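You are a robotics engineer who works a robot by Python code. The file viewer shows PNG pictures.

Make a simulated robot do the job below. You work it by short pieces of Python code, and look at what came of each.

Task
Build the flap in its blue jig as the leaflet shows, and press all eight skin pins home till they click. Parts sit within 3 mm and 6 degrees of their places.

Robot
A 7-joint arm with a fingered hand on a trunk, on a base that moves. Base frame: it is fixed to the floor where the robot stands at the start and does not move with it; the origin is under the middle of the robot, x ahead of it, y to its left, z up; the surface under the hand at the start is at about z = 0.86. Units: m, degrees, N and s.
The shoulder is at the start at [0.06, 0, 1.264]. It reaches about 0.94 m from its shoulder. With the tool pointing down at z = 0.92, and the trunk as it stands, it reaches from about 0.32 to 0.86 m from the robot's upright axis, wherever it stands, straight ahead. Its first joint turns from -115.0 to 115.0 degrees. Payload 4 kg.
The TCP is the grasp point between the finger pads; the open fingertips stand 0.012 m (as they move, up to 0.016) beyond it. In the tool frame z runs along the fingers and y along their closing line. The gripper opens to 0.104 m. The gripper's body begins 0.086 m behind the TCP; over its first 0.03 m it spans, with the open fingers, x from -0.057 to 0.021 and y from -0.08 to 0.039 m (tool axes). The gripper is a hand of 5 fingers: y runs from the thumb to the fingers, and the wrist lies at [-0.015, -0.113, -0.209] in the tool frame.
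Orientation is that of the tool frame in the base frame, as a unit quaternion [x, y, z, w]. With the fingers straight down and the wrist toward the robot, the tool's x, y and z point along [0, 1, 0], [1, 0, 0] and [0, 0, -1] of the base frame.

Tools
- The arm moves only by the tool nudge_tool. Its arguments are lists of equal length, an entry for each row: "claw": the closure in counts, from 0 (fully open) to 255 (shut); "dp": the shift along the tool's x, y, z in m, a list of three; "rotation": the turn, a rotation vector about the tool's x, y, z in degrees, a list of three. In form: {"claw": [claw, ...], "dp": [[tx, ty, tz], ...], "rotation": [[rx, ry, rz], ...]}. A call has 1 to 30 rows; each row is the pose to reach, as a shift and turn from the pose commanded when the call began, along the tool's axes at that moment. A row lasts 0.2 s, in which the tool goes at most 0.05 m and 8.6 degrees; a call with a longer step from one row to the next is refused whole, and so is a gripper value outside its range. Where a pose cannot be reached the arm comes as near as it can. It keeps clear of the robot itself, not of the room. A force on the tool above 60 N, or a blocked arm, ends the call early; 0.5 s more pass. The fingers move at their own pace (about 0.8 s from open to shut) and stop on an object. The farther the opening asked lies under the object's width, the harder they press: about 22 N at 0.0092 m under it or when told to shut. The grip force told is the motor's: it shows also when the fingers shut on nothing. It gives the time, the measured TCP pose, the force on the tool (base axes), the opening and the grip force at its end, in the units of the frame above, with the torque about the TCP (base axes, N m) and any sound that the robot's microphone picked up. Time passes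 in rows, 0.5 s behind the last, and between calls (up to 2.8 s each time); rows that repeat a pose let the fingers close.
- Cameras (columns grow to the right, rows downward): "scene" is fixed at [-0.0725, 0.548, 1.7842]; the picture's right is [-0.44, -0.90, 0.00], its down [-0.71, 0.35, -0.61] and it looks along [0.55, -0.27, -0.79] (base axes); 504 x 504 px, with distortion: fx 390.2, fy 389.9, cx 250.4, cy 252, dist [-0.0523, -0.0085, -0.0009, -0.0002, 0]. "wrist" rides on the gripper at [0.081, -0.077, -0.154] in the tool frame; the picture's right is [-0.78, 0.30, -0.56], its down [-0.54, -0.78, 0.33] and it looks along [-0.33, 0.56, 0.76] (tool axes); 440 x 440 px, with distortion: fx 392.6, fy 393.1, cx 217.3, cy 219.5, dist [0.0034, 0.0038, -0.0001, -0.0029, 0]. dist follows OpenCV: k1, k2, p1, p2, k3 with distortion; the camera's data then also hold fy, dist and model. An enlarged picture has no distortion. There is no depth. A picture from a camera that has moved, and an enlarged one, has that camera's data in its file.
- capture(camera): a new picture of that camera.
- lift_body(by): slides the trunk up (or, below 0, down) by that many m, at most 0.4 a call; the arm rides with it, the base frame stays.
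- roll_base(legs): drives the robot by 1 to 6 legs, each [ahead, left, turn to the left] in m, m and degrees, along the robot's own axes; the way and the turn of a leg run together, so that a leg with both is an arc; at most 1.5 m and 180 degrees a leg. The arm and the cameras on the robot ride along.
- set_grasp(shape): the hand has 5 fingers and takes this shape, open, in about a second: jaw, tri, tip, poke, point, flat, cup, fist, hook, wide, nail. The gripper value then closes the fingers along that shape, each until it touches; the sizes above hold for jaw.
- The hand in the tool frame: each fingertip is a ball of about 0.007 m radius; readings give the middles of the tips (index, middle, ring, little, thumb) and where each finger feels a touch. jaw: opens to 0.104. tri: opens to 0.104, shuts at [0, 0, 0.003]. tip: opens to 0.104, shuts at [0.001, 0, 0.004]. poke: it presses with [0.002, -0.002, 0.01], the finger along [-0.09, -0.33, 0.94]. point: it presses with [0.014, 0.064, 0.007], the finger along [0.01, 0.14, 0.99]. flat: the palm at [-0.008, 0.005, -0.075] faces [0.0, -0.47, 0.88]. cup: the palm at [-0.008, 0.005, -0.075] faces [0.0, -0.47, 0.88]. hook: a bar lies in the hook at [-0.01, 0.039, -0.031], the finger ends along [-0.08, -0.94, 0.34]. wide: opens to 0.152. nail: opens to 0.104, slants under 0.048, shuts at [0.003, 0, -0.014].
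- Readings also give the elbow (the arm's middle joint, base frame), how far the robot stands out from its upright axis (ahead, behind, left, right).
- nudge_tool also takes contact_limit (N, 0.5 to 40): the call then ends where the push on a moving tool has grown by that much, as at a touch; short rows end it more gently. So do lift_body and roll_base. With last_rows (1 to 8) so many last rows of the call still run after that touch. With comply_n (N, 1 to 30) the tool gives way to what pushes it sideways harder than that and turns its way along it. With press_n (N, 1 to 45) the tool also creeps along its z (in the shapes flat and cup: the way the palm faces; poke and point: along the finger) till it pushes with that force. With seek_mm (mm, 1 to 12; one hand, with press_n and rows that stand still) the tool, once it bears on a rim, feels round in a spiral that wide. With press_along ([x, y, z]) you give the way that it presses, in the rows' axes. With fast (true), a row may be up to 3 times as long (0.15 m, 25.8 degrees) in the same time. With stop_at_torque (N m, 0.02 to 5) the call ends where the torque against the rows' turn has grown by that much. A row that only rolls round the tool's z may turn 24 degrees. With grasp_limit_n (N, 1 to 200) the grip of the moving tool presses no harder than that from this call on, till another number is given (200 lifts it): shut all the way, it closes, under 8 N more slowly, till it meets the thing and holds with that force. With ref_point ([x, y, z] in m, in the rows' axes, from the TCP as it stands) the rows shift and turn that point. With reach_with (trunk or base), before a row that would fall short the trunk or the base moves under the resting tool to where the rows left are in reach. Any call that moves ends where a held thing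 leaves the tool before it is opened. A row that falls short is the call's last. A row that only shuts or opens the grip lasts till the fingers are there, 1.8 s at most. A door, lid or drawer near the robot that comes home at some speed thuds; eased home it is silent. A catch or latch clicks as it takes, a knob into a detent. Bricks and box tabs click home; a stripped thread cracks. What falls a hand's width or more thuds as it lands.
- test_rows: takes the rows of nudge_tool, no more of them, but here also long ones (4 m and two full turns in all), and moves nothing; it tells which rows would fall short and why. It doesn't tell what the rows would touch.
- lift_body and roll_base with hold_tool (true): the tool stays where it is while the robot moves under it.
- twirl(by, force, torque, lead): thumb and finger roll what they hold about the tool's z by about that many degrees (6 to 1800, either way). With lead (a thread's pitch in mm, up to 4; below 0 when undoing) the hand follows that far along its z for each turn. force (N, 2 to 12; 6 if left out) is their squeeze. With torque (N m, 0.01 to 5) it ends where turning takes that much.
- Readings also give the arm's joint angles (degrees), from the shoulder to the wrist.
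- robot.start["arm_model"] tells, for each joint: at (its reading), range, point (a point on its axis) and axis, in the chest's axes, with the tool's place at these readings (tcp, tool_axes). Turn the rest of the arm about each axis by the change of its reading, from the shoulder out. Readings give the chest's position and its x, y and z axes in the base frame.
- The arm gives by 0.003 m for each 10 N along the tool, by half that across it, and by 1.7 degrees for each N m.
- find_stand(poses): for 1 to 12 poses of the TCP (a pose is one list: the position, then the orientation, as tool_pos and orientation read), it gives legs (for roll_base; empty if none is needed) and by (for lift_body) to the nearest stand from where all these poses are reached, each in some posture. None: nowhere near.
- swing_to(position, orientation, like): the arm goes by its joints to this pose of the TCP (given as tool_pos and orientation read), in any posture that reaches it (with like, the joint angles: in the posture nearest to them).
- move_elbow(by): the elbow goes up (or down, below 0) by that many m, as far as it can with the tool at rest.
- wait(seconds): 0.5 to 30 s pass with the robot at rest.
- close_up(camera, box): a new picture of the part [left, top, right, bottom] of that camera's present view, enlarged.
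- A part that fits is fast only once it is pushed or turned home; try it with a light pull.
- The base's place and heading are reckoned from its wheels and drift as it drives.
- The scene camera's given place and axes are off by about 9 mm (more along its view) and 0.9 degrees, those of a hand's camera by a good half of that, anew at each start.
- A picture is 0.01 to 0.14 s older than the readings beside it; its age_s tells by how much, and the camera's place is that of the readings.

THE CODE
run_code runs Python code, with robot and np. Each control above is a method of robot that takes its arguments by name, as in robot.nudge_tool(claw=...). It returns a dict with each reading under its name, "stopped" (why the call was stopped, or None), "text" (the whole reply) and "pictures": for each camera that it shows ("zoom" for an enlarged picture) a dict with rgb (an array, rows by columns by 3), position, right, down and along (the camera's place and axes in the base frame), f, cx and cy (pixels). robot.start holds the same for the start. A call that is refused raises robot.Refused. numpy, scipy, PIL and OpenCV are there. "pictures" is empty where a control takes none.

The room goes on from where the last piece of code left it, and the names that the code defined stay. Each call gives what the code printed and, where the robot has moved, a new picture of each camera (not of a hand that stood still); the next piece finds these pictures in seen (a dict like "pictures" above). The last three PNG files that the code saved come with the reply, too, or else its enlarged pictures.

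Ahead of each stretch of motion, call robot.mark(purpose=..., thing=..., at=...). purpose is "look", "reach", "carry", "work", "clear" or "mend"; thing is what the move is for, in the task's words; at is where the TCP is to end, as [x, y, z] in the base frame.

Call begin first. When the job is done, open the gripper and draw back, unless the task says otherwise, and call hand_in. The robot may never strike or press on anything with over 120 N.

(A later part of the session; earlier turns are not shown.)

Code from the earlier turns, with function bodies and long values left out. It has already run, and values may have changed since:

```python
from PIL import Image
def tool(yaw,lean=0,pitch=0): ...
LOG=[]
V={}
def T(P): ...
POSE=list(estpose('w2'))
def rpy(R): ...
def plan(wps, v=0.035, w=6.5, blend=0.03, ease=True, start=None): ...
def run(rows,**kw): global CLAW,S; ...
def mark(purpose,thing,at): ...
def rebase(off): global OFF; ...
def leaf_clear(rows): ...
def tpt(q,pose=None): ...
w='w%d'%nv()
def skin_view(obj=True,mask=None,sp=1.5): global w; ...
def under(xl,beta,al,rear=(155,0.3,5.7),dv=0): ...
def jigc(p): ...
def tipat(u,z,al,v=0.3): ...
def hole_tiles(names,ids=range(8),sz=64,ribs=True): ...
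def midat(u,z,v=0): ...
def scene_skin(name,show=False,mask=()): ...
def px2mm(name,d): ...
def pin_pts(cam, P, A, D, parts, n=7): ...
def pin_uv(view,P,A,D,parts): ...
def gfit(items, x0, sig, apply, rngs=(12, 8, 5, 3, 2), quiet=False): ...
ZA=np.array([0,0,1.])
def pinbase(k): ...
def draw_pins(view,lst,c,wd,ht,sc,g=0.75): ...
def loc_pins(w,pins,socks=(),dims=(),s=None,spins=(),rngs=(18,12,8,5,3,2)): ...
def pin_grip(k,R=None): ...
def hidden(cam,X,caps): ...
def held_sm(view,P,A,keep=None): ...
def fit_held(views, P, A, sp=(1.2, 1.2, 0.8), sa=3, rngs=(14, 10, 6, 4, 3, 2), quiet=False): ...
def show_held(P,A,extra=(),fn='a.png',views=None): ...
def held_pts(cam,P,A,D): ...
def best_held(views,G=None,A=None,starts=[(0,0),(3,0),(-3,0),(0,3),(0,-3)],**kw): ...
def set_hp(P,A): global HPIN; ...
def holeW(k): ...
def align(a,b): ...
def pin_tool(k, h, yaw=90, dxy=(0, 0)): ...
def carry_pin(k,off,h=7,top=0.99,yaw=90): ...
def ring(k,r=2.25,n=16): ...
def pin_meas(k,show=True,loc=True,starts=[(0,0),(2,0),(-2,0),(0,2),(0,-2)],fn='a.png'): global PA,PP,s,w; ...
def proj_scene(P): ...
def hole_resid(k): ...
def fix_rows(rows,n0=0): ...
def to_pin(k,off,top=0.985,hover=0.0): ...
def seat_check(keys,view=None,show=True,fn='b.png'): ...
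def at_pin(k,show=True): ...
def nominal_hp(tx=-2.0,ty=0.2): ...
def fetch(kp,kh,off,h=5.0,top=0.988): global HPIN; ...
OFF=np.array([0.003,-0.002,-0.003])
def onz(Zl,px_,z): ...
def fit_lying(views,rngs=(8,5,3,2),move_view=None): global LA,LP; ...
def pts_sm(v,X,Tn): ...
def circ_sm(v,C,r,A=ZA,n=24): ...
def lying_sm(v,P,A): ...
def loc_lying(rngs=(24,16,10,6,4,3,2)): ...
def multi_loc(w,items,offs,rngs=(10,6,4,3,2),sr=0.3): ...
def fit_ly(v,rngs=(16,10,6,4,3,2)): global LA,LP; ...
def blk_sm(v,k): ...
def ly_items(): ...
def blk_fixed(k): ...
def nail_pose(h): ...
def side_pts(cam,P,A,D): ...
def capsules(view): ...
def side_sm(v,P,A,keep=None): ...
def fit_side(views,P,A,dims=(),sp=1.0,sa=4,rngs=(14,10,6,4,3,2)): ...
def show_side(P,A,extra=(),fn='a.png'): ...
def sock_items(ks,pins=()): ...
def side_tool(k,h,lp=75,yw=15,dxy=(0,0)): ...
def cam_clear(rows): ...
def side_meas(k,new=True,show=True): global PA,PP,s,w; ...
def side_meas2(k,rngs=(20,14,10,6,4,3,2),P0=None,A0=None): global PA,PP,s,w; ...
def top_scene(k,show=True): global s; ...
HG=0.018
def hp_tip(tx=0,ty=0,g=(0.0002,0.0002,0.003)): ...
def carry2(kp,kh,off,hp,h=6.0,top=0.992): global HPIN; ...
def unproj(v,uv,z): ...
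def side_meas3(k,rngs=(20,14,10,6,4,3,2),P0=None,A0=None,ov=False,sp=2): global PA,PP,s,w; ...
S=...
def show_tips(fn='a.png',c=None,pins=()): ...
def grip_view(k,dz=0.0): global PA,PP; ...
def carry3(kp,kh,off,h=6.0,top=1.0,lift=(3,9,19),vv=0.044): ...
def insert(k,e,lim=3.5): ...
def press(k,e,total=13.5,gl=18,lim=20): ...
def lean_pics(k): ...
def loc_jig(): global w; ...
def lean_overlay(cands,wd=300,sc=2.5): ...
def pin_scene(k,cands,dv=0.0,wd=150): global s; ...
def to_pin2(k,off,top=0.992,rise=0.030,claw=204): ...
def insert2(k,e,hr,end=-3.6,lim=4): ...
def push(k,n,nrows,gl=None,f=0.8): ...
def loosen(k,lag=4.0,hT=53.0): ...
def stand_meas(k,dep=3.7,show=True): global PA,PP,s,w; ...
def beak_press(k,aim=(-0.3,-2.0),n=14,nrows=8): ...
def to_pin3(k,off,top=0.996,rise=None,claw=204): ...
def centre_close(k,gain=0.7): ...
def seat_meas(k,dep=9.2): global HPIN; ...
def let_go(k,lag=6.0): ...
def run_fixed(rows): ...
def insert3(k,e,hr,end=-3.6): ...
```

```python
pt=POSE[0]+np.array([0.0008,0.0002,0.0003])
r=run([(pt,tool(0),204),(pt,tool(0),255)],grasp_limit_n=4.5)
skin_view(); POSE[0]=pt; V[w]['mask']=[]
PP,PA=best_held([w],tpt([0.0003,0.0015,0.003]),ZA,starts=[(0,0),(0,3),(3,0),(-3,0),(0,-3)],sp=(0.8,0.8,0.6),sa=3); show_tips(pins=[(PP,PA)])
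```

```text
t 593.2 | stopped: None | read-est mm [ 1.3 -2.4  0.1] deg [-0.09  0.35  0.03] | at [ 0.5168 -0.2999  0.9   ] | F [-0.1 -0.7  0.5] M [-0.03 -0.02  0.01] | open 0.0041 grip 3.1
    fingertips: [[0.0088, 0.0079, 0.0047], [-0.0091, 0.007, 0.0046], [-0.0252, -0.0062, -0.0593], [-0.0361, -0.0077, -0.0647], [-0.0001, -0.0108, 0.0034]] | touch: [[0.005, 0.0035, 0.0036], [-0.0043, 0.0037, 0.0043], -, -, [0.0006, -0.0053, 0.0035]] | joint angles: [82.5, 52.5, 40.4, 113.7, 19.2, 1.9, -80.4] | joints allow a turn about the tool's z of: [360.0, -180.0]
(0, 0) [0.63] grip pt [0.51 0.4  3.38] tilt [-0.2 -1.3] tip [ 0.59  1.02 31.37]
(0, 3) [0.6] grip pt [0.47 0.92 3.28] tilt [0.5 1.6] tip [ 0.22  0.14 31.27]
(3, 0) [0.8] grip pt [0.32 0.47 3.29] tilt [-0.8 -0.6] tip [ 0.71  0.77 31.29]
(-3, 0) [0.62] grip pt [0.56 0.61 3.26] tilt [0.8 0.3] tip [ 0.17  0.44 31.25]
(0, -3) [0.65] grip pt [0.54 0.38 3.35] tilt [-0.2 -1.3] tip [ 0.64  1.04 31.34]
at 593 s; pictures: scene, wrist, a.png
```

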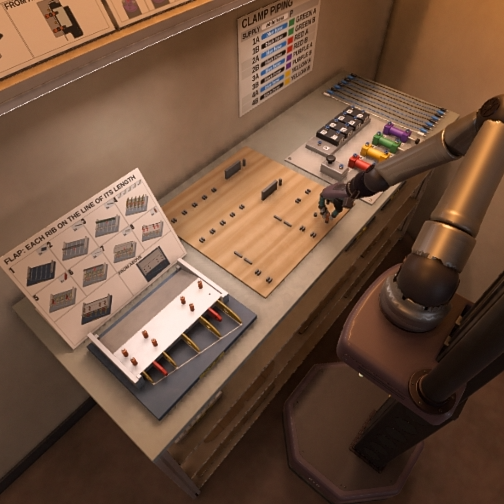

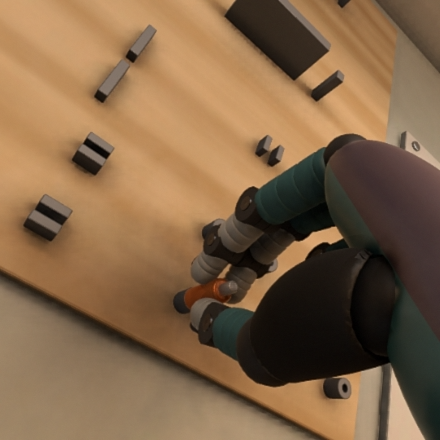

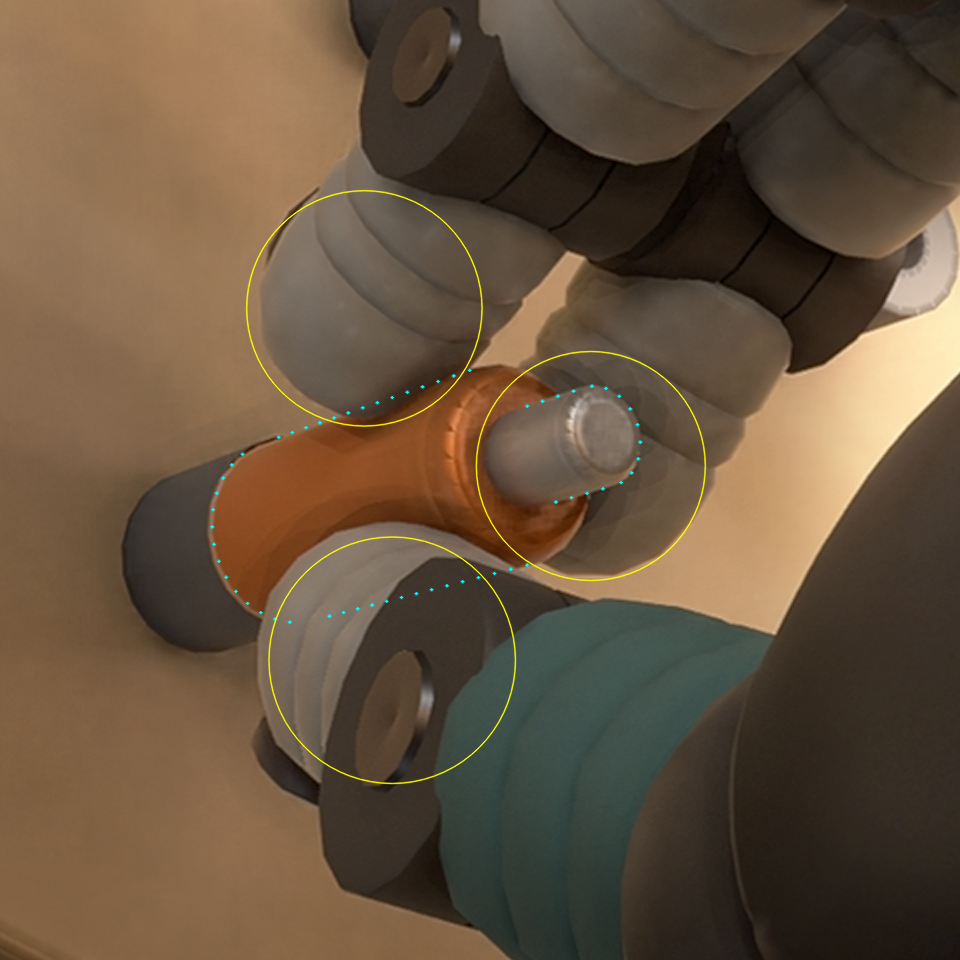

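```python
HPIN=hp_tip(-0.2,0.6,(0.0006,0.0007,0.003))
r=carry3('p5',0,np.array([-0.0028,0.0012,-0.0014]),lift=(2,6,12,23),h=6)
if not r['stopped']:
    e=pin_meas(0); hr=hole_resid(0); print(hr)
```

```text
25 [(0, 903), (0, 907), (0, 913), (0, 924), (0, 934), (0, 952), (20, 965), (46, 976), (76, 979)] [(94, 992), (64, 993), (36, 990), (11, 978), (0, 967), (0, 959), (0, 955)]
clear of other pins 0.021
landing error removed mm [-0.1 -1.1 -0.8]
t 599.4 | stopped: None | read-est mm [-0.7 -0.5 -1.2] deg [0.07 0.02 0.21] | at [0.5958 0.1734 0.9556] | F [-0.6  0.7  0.3] M [0.03 0.04 0.03] | open 0.0037 grip 4.5
    fingertips: [[0.0092, 0.0067, 0.005], [-0.0093, 0.007, 0.0042], [-0.0253, -0.0047, -0.0632], [-0.0369, -0.0058, -0.069], [-0.0001, -0.0108, 0.0034]] | touch: [[0.0041, 0.0041, 0.0046], [-0.0049, 0.0026, 0.0047], -, -, [-0.0007, -0.0049, 0.0025]] | joint angles: [22.5, 53.8, 46.3, 97.8, 3.1, 33.7, -85.7] | joints allow a turn about the tool's z of: [360.0, -140.0]
   lands read-est [-0.6  0.6 -0.4]
w226/skin 250/368 0.51  w226/jig 615/737 0.56  w226/rib1 35/83 0.69  w226/rib2 148/162 0.50  w226/rib3 5/51 1.97  w226/rib4 53/200 0.56  w226/rib5 108/116 0.88  w226/h1 27/86 1.09  w226/h2 112/137 0.73
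w226 corr [-1.7  1.1 -1.2] [ 0.05  0.5  -0.14] sd [0.05 0.05 0.12]
 score 0.86 tool vs plan mm [ 0.71 -0.16  0.53] deg [ 0.08  0.48 -0.03]
(0, 0) [0.55 0.85] grip pt [ 0.6  -0.11  2.57] tilt [1.  0.5] tip [ 0.12 -0.36 30.56]
(2, 0) [0.74 0.85] grip pt [ 0.26 -0.3   2.88] tilt [ 0.  -1.4] tip [ 0.24  0.39 30.87]
(-2, 0) [0.52 0.7 ] grip pt [0.65 0.05 2.37] tilt [0.8 1.3] tip [ 0.27 -0.57 30.36]
(0, 2) [0.82 0.85] grip pt [ 0.25 -0.32  2.87] tilt [-0.2 -1.1] tip [ 0.33  0.2  30.86]
(0, -2) [0.35 0.85] grip pt [ 0.7  -0.01  2.94] tilt [2.  0.2] tip [-0.27 -0.12 30.93]
tip rel hole [0.21 0.29 6.28] pin tilt [ 0.4 -1.7] OFF [-0.0017  0.0011 -0.0012]
[-0.2233 -0.0354]
at 599 s; pictures: scene, wrist, a.png
```

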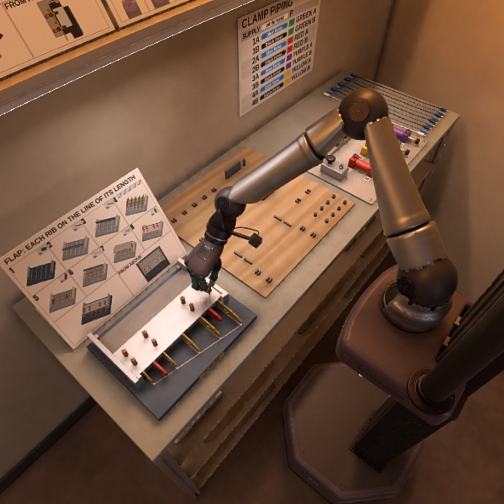

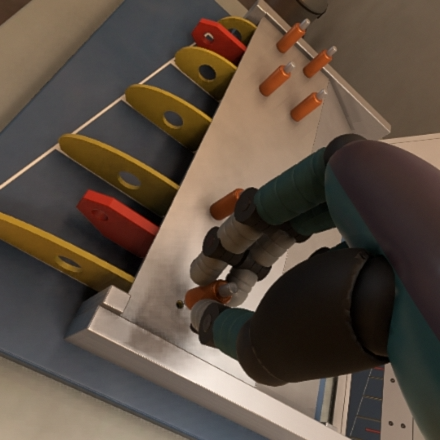

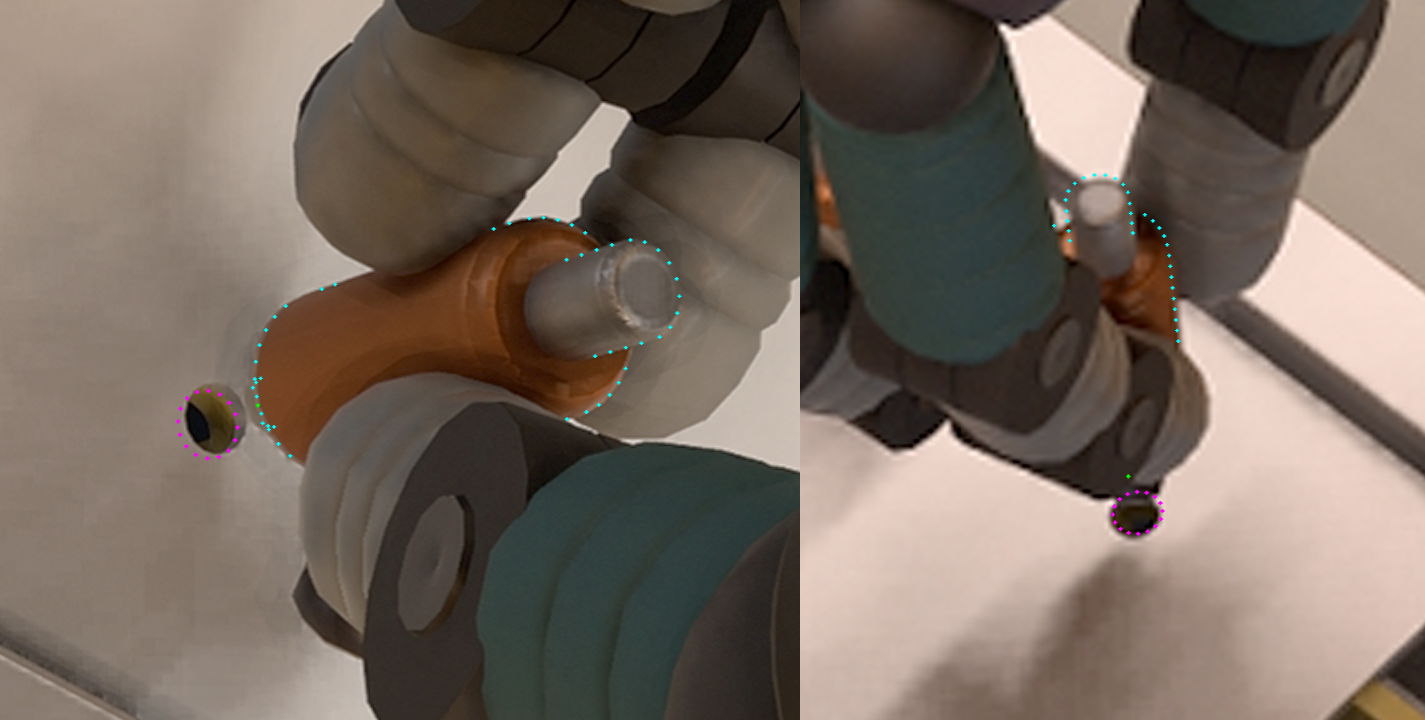

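```python
r=insert3(0,e,np.array([0.1,0.45]))
e=pin_meas(0)
```

```text
t 601.0 | stopped: None | read-est mm [ 0.2 -0.7  2.1] deg [-0.15 -0.53  0.09] | at [0.5954 0.1739 0.9451] | F [0.5 0.4 1.5] M [-0.01  0.   -0.01] | open 0.0036 grip 4.7
    fingertips: [[0.0092, 0.0067, 0.005], [-0.0093, 0.007, 0.0042], [-0.0253, -0.0047, -0.0632], [-0.0369, -0.0058, -0.069], [-0.0001, -0.0108, 0.0034]] | touch: [[0.004, 0.0038, 0.0048], [-0.005, 0.0029, 0.0042], -, -, [0.0001, -0.0054, 0.0026]] | joint angles: [20.4, 53.6, 44.5, 97.7, 2.0, 32.5, -84.4] | joints allow a turn about the tool's z of: [360.0, -150.0]
w227/skin 238/379 0.41  w227/jig 607/729 0.57  w227/rib1 30/87 0.58  w227/rib2 152/168 0.51  w227/rib3 6/58 1.87  w227/rib4 52/197 0.46  w227/rib5 110/122 0.86  w227/h1 31/88 1.06  w227/h2 116/140 0.72
w227 corr [-2.7  0.6 -0.8] [ 0.04  0.47 -0.04] sd [0.05 0.04 0.11]
 score 0.86 tool vs plan mm [-0.2   0.23 -0.25] deg [-0.12 -0.   -0.04]
(0, 0) [0.71 0.74] grip pt [ 0.33 -0.4   2.61] tilt [ 0.7 -2.2] tip [-0.01  0.65 30.59]
(2, 0) [0.76 0.76] grip pt [ 0.34 -0.39  2.7 ] tilt [ 0.8 -2.3] tip [-0.07  0.75 30.68]
(-2, 0) [0.67 0.79] grip pt [ 0.38 -0.5   2.76] tilt [ 0.3 -1.5] tip [ 0.22  0.23 30.75]
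(0, 2) [0.66 0.79] grip pt [ 0.44 -0.43  2.75] tilt [-0.1 -1.7] tip [ 0.51  0.42 30.74]
(0, -2) [0.74 0.76] grip pt [ 0.34 -0.41  2.71] tilt [ 0.9 -2.3] tip [-0.11  0.71 30.68]
tip rel hole [ 0.47  0.51 -1.61] pin tilt [-1.  -1.2] OFF [-0.0027  0.0006 -0.0008]
at 601 s; pictures: scene, wrist, a.png
```

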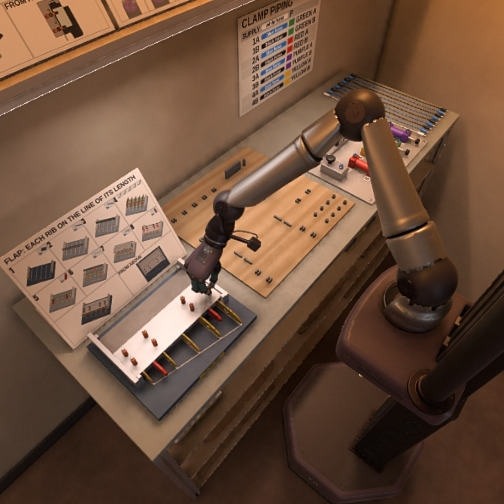

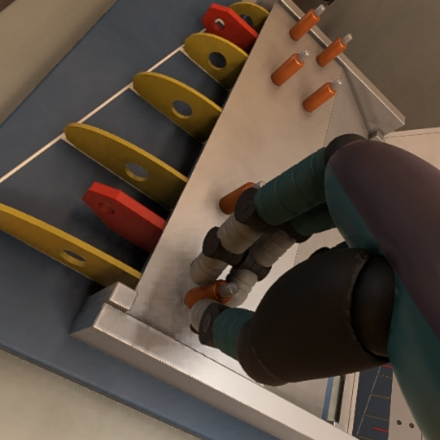

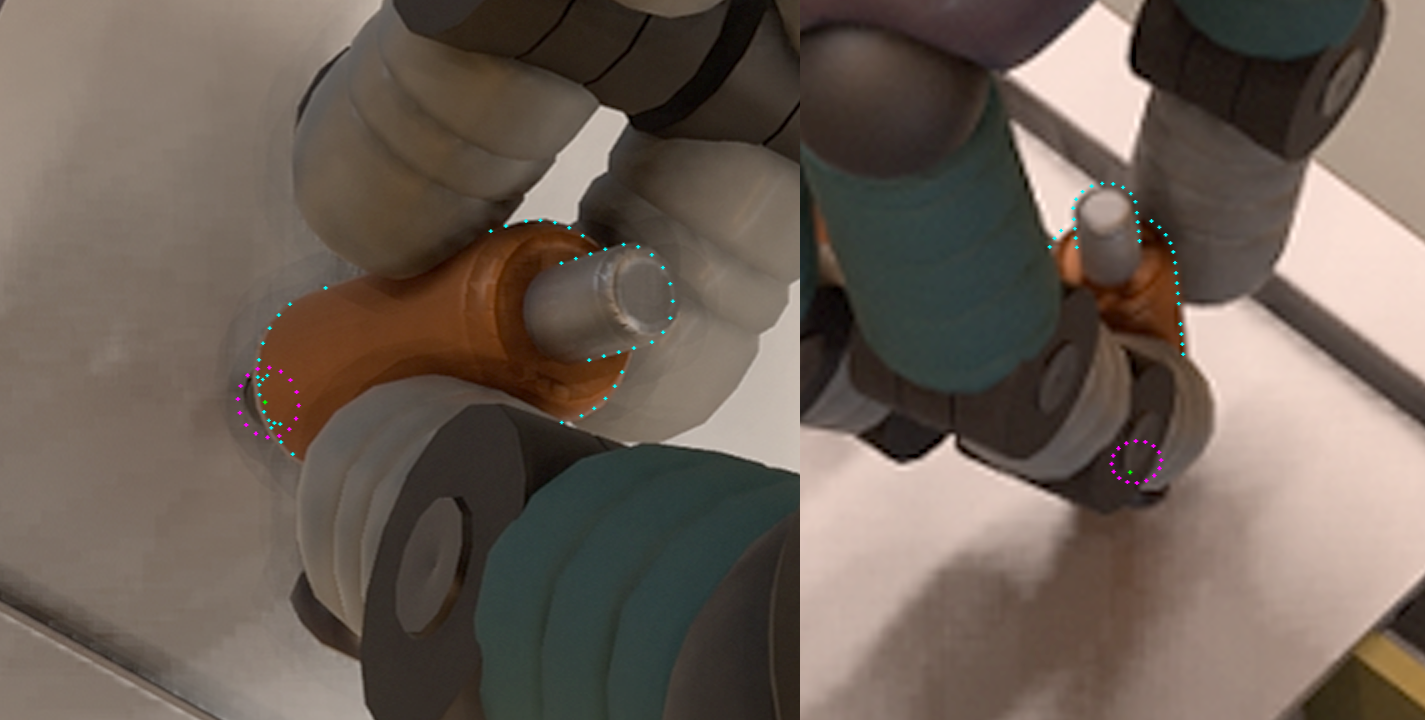

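```python
r=push(0,11,7,gl=6,f=0.0)
e=pin_meas(0,starts=[(0,0),(-2,0),(0,2),(2,0),(-3,1)])
```

```text
pinch off axis [-0.02 -0.05 26.38]
t 602.8 | stopped: None | read-est mm [0. 0. 0.] deg [0. 0. 0.] | at [0.5947 0.173  0.9425] | F [0.4 0.7 8.1] M [ 0.01 -0.02 -0.02] | open 0.0047 grip 5.7
    mean force: [0.23, 0.71, 5.74] | fingertips: [[0.0092, 0.0067, 0.005], [-0.0089, 0.0058, 0.0026], [-0.0259, -0.0051, -0.0649], [-0.0374, -0.0042, -0.0701], [-0.0001, -0.0108, 0.0034]] | touch: [[0.0035, 0.0041, 0.0042], [-0.0047, 0.0019, 0.0066], -, -, [0.0005, -0.0067, 0.0029]] | joint angles: [20.2, 54.3, 44.2, 97.6, 1.8, 31.9, -84.7] | joints allow a turn about the tool's z of: [360.0, -140.0]
w228/skin 303/373 0.33  w228/jig 550/733 0.57  w228/rib1 33/88 0.82  w228/rib2 152/171 0.58  w228/rib3 5/36 1.14  w228/rib4 48/205 0.55  w228/rib5 98/123 1.00  w228/h1 16/76 1.54  w228/h2 98/145 0.84
w228 corr [-2.3  0.9 -1.4] [ 0.16  0.29 -0.13] sd [0.05 0.05 0.12]
 score 0.84 tool vs plan mm [ 0.73  1.01 -0.98] deg [ 0.22  0.3  -0.11]
(0, 0) [0.71 0.83] grip pt [ 0.37 -0.36  1.93] tilt [-0.1 -1.1] tip [ 0.43  0.17 29.93]
(-2, 0) [0.66 0.83] grip pt [ 0.33 -0.34  1.97] tilt [-0.2 -1. ] tip [ 0.42  0.13 29.97]
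(0, 2) [0.69 0.85] grip pt [ 0.33 -0.33  1.94] tilt [-0.3 -1. ] tip [ 0.5   0.17 29.93]
(2, 0) [0.68 0.69] grip pt [ 0.32 -0.2   1.94] tilt [ 0.1 -2. ] tip [ 0.27  0.8  29.93]
(-3, 1) [0.75 0.71] grip pt [ 0.31 -0.33  1.8 ] tilt [-0.5 -0.6] tip [ 0.56 -0.06 29.8 ]
tip rel hole [ 0.06  0.53 -6.19] pin tilt [-0.1  0.1] OFF [-0.0023  0.0009 -0.0014]
at 603 s; pictures: scene, wrist, a.png
```

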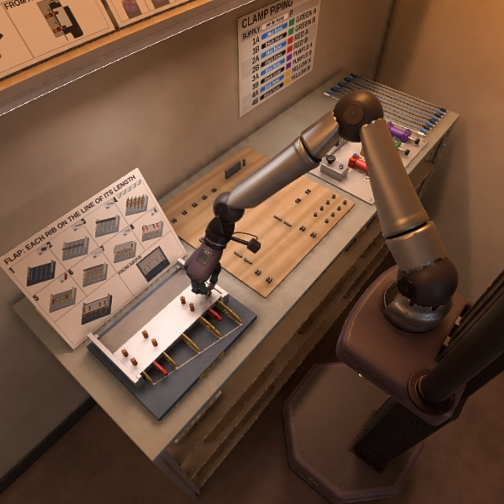

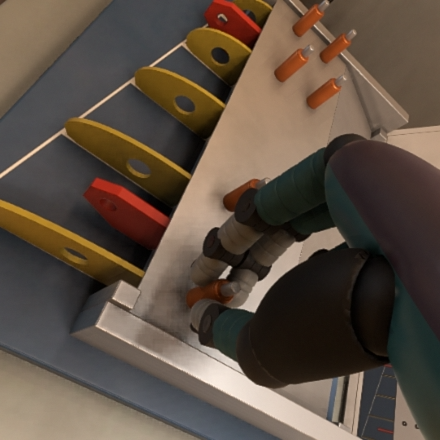

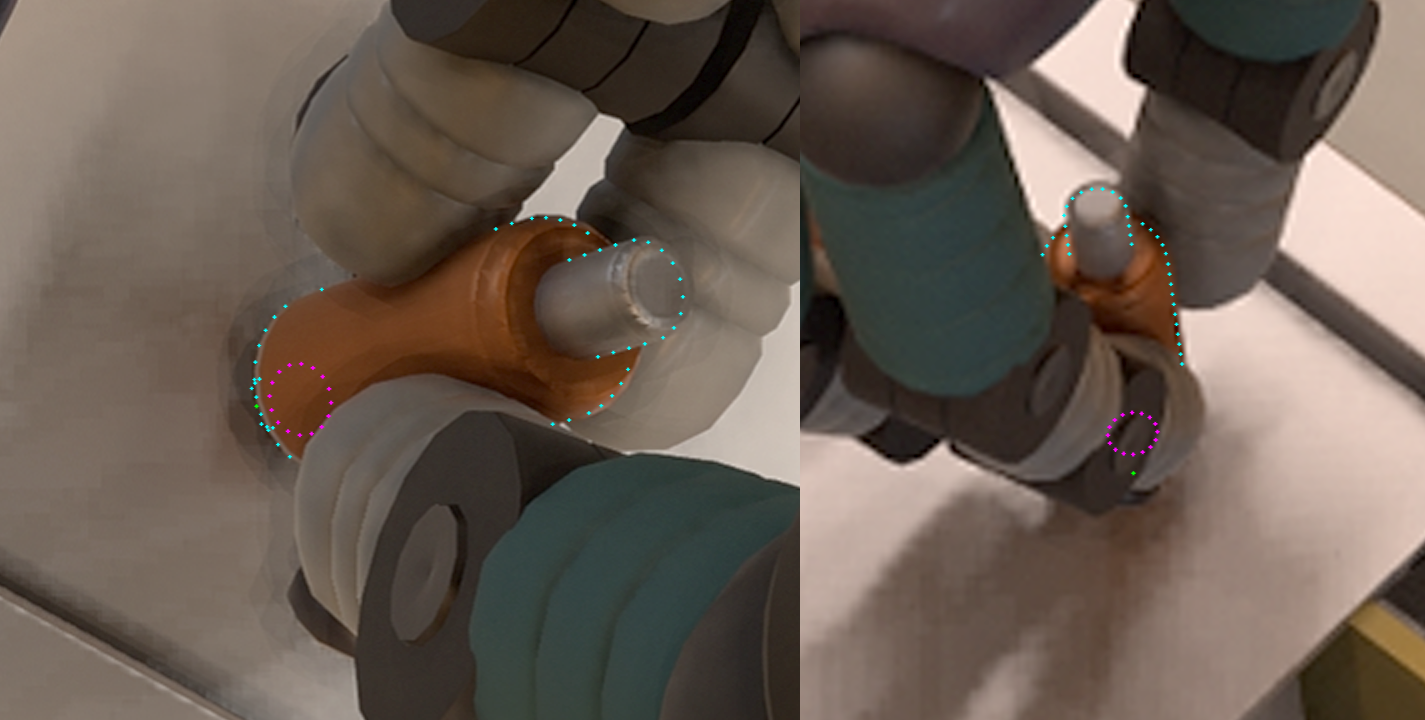

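```python
r=push(0,15,5,gl=9.5,f=0.5)
e=seat_meas(0,9.2 if S.get('heard') else 7)
```

```text
pinch off axis [-0.    0.59 21.81]
t 604.0 | stopped: None | read-est mm [0. 0. 0.] deg [0. 0. 0.] | at [0.5957 0.1729 0.9365] | F [ 1.3 -0.7 11.1] M [-0.01 -0.06 -0.01] | open 0.0042 grip 9.4
    mean force: [1.45, 1.7, 7.85] | fingertips: [[0.0091, 0.0074, 0.0032], [-0.0086, 0.0051, 0.0031], [-0.0259, -0.0051, -0.0649], [-0.0374, -0.0042, -0.0701], [-0.0001, -0.0108, 0.0034]] | touch: [[0.0041, 0.0042, 0.0043], [-0.004, 0.0025, 0.007], -, -, [-0.0002, -0.0046, 0.0026]] | joint angles: [20.1, 55.0, 44.0, 97.5, 1.6, 31.4, -84.9] | joints allow a turn about the tool's z of: [360.0, -140.0] | heard: snap
w229/skin 228/357 0.50  w229/jig 616/748 0.58  w229/rib1 32/89 0.42  w229/rib2 150/172 0.57  w229/rib3 2/32 1.58  w229/rib4 45/208 1.04  w229/rib5 113/124 0.74  w229/h1 21/59 1.06  w229/h2 122/148 0.75
w229 corr [-2.1  1.6 -0.9] [ 0.13  0.52 -0.06] sd [0.04 0.04 0.11]
 score 0.84 tool vs plan mm [0.99 0.88 0.09] deg [ 0.18  0.5  -0.04]
(0, 0) [0.77 0.86] grip pt [ 1.17 -0.26  0.13] tilt [-1.2 -0.5] tip [ 1.74 -0.02 28.12]
(2, 0) [0.8  0.89] grip pt [ 1.19 -0.25  0.15] tilt [-1.2 -0.6] tip [ 1.76  0.05 28.14]
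(-2, 0) [0.73 0.86] grip pt [ 1.16 -0.27  0.09] tilt [-1.2 -0.3] tip [ 1.75 -0.13 28.08]
(0, 2) [0.76 0.86] grip pt [ 1.17 -0.26  0.09] tilt [-1.3 -0.4] tip [ 1.81 -0.06 28.08]
(0, -2) [0.77 0.89] grip pt [ 1.17 -0.28  0.14] tilt [-1.  -0.5] tip [ 1.68 -0.04 28.13]
tip rel hole [ 0.11  0.25 -9.31] pin tilt [0.8 0.5] OFF [-0.0021  0.0016 -0.0009]
at 604 s; pictures: scene, wrist, a.png
```

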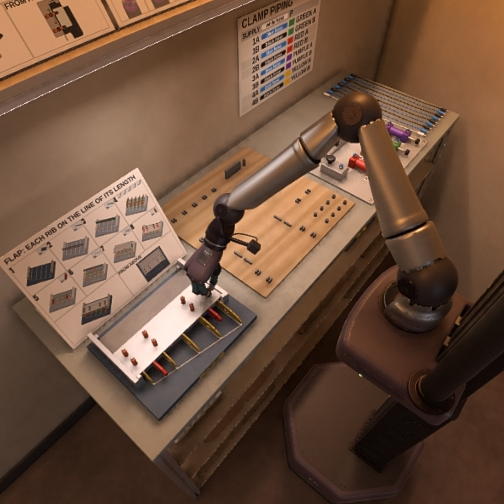

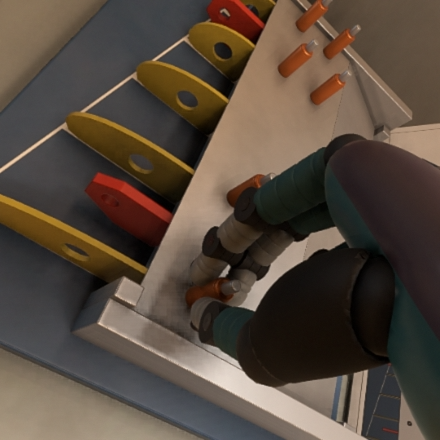

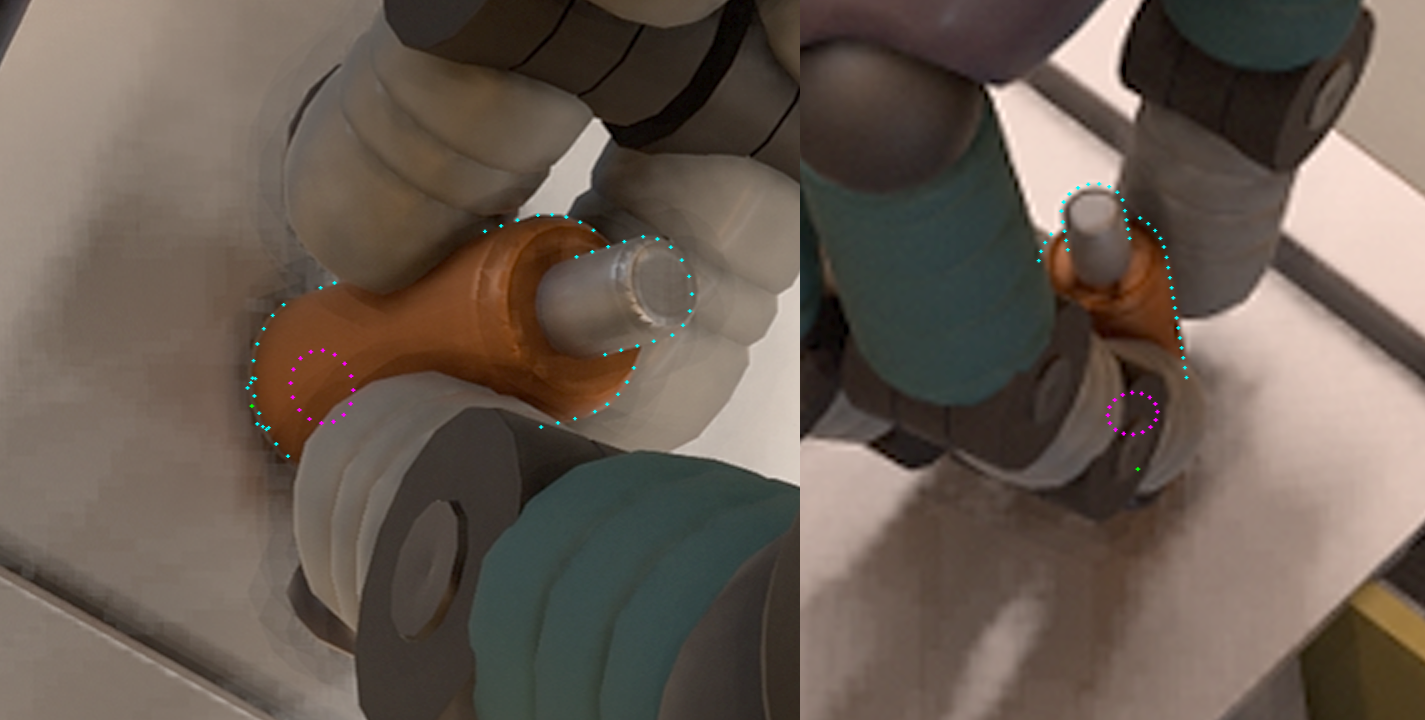

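```python
import inspect
let_go(0,lag=7.0)
p0,R1=POSE[0].copy(),POSE[1].copy()
tgt=np.array([p0[0],p0[1],0.995])
mark('clear','skin pin',tgt)
r=run(plan([(tgt,R1,204)],v=0.02))
print(POSE[0])
```

```text
t 605.1 | stopped: None | read-est mm [-1.9 -0.1 -4.7] deg [-0.24 -0.25  0.15] | at [0.5967 0.1738 0.9436] | F [-1.1 -0.2  0.2] M [ 0.02 -0.02 -0.02] | open 0.0226 grip 0.0
    fingertips: [[0.009, 0.0185, 0.0044], [-0.008, 0.0191, 0.0026], [-0.0241, -0.008, -0.0597], [-0.0375, -0.0076, -0.065], [0.0006, -0.0191, 0.0025]] | joint angles: [20.2, 54.6, 44.1, 97.7, 1.6, 31.8, -84.6] | joints allow a turn about the tool's z of: [360.0, -140.0]
t 606.7 | stopped: None | read-est mm [ 1.5  1.6 -0.2] deg [-0.24 -0.25  0.15] | at [0.5948 0.1736 0.995 ] | F [-0.1  0.  -1.1] M [-0.03  0.04 -0.03] | open 0.0231 grip 0.0
    fingertips: [[0.009, 0.0185, 0.0044], [-0.0087, 0.0157, 0.0025], [-0.0245, -0.0065, -0.055], [-0.0355, -0.0077, -0.0622], [0.0006, -0.0191, 0.0025]] | joint angles: [21.9, 47.9, 47.0, 97.4, 3.5, 37.6, -82.0] | joints allow a turn about the tool's z of: [270.0, -140.0]
[0.5948 0.1736 0.995 ]
at 607 s; pictures: scene, wrist
```

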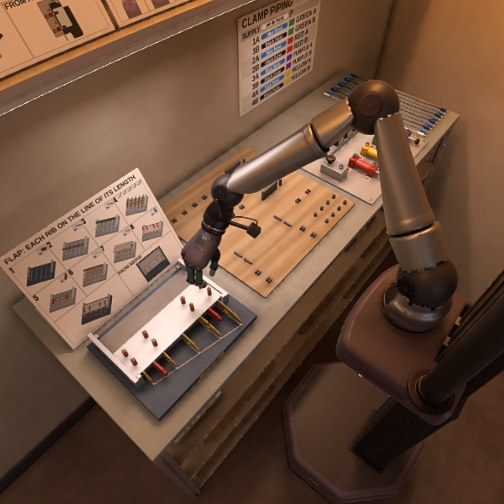

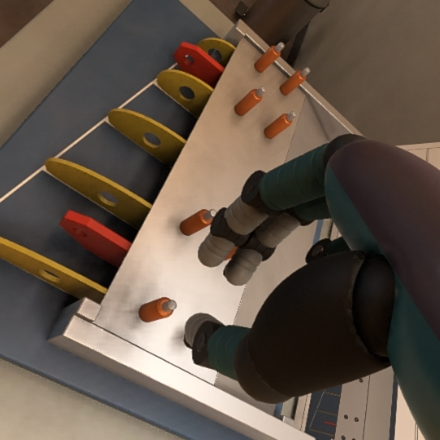

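```python
src=inspect.getsource(seat_check).replace('(105,285,240,385)','(105,270,240,385)')
exec(src)
seat_check([0,4,1,5,2,6,3,7])
z=robot.close_up(camera='scene',box=[100,262,250,412])
Image.fromarray(z['pictures']['zoom']['rgb']).save('a.png')
print(z['pictures']['zoom']['rgb'].shape)
```

```text
(18, -130) base rel hole [-0.02 -0.03  0.21] tilt [ 0.2 -0.1]
(52, -130) base rel hole [0.02 0.02 0.02] tilt [-0. -0.]
(18, -65) base rel hole [0.1  0.12 1.46] tilt [-0.4  0.8]
(52, -65) base rel hole [0.06 0.09 0.34] tilt [0.  0.3]
(18, 65) base rel hole [0.05 0.11 0.77] tilt [-0.1  0.2]
(52, 65) base rel hole [0.09 0.18 1.68] tilt [-1.1  0.2]
(18, 130) base rel hole [0.06 0.21 0.88] tilt [-0.5  0.3]
(52, 130) base rel hole [0.02 0.05 0.65] tilt [-0.1 -0.2]
(504, 504, 3)
at 607 s; pictures: b.png, a.png
```

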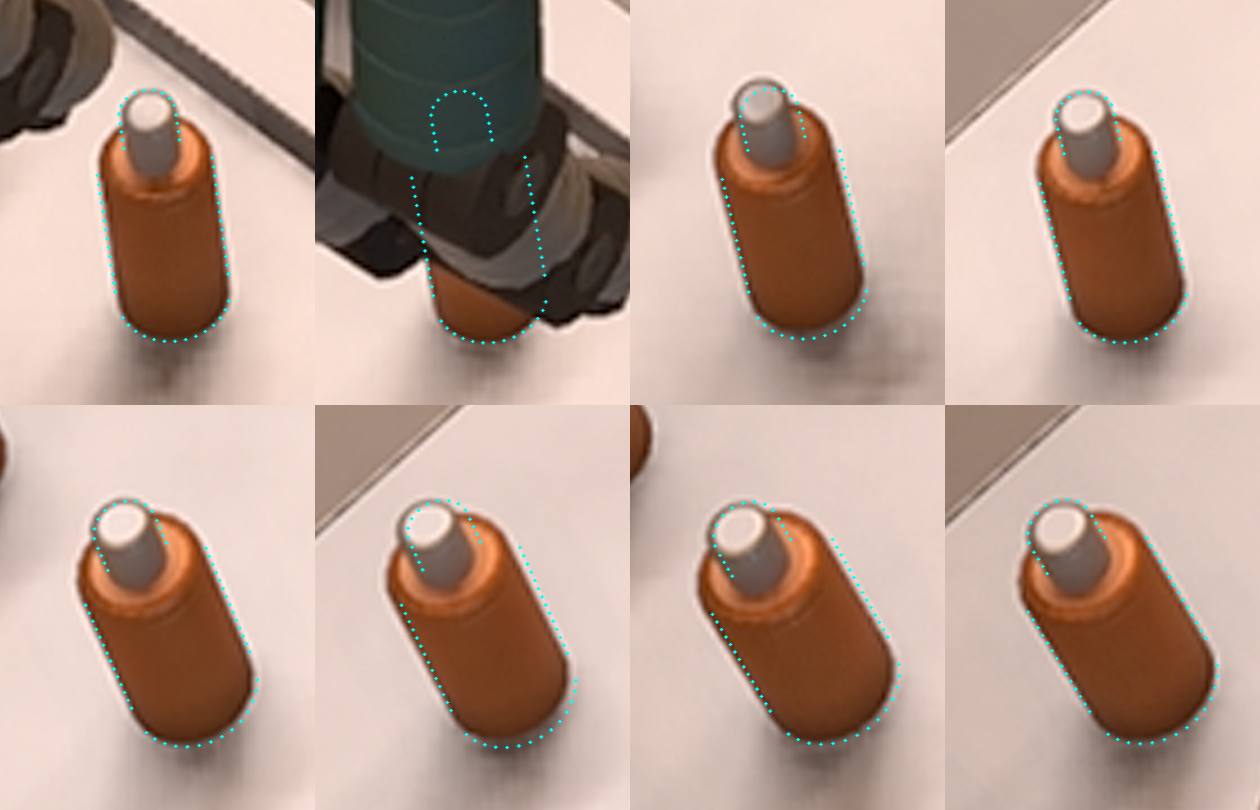

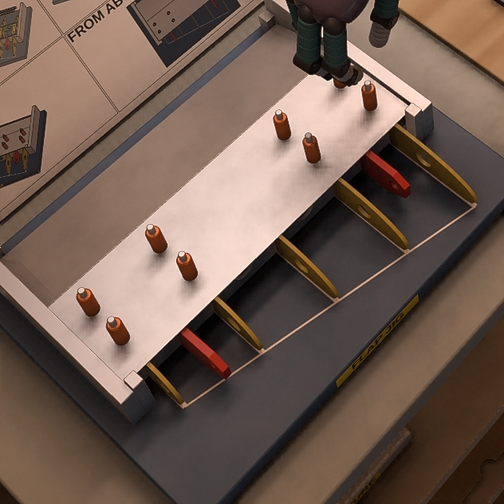

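```python
idx=[i for i,l in enumerate(LOG) if 'snap' in l['S']['text']]
print(idx,len(LOG))
for i in idx[-8:]:
    print('-----')
    for j in range(max(i-3,0),min(i+3,len(LOG))):
        l=LOG[j]; s=l['S']
        print(j,'t',s.get('time'),'pos',(T(s['tool_pos'])*1000).round(1),'F',np.round(s['force'],1) if 'force' in s else None,'open',s['opening'],'grip',s['grip_force'],{k:v for k,v in l['kw'].items() if k!='press_along'},'SNAP' if 'snap' in s['text'] else '',s['stopped'])
print(LOG[idx[-1]]['S']['text'])
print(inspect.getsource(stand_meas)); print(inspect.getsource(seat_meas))
```

```text
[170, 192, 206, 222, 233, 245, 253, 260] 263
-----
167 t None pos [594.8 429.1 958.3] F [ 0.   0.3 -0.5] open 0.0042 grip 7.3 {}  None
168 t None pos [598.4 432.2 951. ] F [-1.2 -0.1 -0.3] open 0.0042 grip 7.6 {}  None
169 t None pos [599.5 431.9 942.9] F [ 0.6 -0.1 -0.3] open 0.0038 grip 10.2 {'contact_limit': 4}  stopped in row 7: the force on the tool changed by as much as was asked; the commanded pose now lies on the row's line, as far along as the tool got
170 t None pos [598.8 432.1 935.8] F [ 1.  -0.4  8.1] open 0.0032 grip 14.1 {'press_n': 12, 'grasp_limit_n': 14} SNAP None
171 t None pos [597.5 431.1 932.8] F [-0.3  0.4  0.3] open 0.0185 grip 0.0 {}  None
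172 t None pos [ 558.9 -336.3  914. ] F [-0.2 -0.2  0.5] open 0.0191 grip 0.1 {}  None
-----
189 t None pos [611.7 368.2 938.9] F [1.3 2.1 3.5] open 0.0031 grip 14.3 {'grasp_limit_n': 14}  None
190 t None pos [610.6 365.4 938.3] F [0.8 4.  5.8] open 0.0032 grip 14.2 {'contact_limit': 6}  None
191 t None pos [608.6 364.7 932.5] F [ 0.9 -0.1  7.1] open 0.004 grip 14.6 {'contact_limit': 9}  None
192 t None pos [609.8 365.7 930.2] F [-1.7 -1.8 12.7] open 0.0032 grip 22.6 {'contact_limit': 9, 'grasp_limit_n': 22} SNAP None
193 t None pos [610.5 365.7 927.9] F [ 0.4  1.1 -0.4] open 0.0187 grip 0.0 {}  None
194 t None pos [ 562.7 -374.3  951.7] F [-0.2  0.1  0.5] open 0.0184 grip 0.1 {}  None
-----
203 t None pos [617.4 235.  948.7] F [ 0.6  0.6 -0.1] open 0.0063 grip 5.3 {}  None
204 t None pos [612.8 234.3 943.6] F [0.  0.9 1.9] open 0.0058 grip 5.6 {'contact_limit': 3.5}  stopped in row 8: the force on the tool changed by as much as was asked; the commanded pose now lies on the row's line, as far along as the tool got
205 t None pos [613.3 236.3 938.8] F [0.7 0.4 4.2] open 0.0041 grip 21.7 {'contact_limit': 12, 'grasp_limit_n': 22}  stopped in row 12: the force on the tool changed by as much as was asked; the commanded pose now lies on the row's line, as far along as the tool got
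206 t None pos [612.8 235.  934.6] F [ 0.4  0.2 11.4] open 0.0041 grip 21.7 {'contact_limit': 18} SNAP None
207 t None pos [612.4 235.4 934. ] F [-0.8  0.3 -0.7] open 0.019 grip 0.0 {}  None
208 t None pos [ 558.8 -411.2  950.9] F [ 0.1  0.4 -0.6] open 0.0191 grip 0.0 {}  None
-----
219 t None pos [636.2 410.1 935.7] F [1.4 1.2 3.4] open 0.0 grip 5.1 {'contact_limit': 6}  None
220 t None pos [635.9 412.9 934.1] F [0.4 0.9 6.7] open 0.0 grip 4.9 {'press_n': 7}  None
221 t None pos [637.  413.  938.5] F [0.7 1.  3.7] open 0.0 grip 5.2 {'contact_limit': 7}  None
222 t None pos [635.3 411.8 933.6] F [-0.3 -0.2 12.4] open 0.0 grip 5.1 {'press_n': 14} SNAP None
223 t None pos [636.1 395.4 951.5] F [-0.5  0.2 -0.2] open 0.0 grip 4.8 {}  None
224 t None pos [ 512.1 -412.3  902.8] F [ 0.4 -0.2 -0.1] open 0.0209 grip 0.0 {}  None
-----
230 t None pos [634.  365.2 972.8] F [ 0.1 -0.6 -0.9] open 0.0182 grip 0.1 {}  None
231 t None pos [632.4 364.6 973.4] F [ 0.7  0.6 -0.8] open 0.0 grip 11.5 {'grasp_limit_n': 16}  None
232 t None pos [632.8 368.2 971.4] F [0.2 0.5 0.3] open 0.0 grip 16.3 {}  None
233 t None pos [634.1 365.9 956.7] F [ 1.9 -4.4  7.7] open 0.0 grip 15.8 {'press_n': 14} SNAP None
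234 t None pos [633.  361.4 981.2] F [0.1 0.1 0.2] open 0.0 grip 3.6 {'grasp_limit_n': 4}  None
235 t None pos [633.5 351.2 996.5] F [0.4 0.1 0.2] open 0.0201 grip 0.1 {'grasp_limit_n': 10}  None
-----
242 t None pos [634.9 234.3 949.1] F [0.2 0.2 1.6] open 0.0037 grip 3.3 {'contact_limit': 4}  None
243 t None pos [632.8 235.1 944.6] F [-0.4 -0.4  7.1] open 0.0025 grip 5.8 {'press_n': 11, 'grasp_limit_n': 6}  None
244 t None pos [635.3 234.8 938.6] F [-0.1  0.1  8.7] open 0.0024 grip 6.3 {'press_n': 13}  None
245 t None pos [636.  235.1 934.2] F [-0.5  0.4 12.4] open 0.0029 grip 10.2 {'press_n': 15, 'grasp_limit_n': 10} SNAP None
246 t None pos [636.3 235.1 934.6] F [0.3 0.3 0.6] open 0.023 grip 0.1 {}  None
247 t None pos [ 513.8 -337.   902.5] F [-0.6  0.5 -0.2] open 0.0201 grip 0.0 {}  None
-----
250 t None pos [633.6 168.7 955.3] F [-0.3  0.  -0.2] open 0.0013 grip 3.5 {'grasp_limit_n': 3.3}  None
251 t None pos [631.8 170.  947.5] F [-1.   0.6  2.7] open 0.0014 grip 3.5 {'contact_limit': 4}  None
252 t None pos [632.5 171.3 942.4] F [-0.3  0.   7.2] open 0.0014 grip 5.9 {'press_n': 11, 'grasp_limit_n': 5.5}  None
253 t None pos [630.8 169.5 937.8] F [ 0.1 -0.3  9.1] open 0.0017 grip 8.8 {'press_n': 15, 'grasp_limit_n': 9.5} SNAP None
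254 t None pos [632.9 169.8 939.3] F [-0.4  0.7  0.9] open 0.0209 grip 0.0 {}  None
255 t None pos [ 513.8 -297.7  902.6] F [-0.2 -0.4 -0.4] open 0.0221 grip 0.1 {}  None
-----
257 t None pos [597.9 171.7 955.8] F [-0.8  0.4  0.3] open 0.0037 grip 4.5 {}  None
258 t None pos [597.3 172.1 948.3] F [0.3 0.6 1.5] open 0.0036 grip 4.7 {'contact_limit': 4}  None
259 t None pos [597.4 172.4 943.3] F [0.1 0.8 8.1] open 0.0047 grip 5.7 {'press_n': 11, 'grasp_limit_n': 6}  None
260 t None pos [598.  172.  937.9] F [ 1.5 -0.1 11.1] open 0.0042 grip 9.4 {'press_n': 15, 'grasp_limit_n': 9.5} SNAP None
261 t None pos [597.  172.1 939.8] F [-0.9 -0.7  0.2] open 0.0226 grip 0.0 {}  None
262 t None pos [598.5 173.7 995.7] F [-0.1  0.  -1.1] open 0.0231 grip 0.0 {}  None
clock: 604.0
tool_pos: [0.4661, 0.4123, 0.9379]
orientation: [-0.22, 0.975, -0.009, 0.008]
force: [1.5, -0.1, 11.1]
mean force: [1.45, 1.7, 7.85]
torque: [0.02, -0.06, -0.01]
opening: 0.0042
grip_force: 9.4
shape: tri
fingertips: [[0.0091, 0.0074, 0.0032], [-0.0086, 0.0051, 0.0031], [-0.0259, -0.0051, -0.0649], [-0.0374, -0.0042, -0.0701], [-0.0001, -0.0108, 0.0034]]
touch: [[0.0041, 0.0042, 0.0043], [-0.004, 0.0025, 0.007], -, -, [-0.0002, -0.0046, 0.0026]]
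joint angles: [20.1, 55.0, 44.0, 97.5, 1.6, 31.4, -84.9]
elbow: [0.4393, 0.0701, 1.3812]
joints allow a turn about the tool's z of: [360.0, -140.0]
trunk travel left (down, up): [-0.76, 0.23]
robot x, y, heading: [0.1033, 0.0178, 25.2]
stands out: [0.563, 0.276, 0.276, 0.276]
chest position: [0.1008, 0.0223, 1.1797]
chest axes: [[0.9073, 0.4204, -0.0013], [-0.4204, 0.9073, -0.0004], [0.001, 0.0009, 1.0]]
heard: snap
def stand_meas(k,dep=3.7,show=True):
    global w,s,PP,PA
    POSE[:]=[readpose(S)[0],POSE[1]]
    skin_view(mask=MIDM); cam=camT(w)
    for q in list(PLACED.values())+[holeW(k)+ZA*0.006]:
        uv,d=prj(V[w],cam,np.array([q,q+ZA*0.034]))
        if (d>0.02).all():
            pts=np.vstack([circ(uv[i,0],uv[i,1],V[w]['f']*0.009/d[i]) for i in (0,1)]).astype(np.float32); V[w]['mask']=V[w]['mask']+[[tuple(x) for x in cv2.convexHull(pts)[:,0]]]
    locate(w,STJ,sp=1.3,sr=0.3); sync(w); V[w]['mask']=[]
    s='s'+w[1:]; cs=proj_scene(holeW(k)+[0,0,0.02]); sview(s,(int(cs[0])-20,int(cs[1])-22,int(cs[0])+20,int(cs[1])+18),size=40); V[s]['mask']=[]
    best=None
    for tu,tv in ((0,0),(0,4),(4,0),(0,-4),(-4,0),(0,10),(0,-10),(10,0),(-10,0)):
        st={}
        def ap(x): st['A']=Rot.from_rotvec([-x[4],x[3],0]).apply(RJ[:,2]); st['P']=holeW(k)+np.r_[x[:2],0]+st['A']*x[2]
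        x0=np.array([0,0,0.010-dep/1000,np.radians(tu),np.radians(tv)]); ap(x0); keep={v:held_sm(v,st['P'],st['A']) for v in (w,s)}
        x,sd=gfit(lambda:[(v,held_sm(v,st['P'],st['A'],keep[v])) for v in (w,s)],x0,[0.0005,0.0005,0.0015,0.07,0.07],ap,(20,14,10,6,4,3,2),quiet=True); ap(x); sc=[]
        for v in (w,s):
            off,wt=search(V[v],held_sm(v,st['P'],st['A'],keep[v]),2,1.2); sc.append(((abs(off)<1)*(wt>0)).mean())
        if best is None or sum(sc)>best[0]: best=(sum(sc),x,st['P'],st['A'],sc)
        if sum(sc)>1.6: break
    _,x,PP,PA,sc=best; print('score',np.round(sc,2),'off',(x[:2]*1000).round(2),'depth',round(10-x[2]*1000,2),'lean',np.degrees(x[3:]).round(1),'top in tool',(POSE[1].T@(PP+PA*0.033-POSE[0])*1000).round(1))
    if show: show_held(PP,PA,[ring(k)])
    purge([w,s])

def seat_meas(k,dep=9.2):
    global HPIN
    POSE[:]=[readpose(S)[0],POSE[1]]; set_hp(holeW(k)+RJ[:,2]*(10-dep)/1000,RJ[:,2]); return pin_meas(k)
at 607 s; pictures: none, as the robot has not moved
```

```python
HPIN=(np.array([0.0003,0.0008,0.0033+HG]),np.array([0,0,-1.0]))
pG,RG=pin_tool(6,-10+1.6)
print(pG,rpy(RG@POSE[1].T))
rebase(np.array([-0.0046,0.0023,-0.0018]))
top=pG+[0,0,0.032]
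rows=plan([(np.array([top[0]-0.005,top[1]-0.03,0.990]),RG,204),(top,RG,204)],v=0.035)
print(len(rows),leaf_clear(rows))
mark('mend','skin pin',top)
r=run_fixed(rows)
stand_meas(6,dep=8.4)
print(POSE[0],OFF,(POSE[0]-pG)*1000)
```

```text
[0.6293 0.3673 0.9406] [1.0827 0.4121 0.0497]
7 0.151
landing error removed mm [ 0.6  0.4 -0.5]
t 608.5 | stopped: None | read-est mm [0.5 1.6 0.4] deg [-0.43  0.19  0.21] | at [0.6286 0.3669 0.9732] | F [ 0.5  0.3 -0.4] M [-0.02 -0.04 -0.01] | open 0.0231 grip 0.1
    fingertips: [[0.009, 0.0185, 0.0044], [-0.0087, 0.0157, 0.0025], [-0.0245, -0.0065, -0.055], [-0.0355, -0.0077, -0.0622], [0.0006, -0.0191, 0.0025]] | joint angles: [-7.9, 59.4, 39.2, 73.2, 0.2, 37.2, -65.5] | joints allow a turn about the tool's z of: [190.0, -70.0]
   lands read-est [-0.1  1.2  1. ]
w230/skin 307/343 0.41  w230/jig 131/202 0.38  w230/rib1 27/79 0.13  w230/rib3 29/97 1.74  w230/h1 107/127 1.08
w230 corr [-4.4  1.1 -2. ] [-0.25  0.19 -0.06] sd [0.13 0.19 0.15]
 score 0.86 tool vs plan mm [-0.52 -1.07 -0.37] deg [-0.62  0.33  0.11]
score [0.8  0.87] off [-0.4   0.29] depth 7.63 lean [-0.9  1.4] top in tool [ 0.4  2.  20.1]
[0.6286 0.3674 0.9732] [-0.0044  0.0011 -0.002 ] [-0.6147  0.1445 32.5992]
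at 609 s; pictures: scene, wrist, a.png
```

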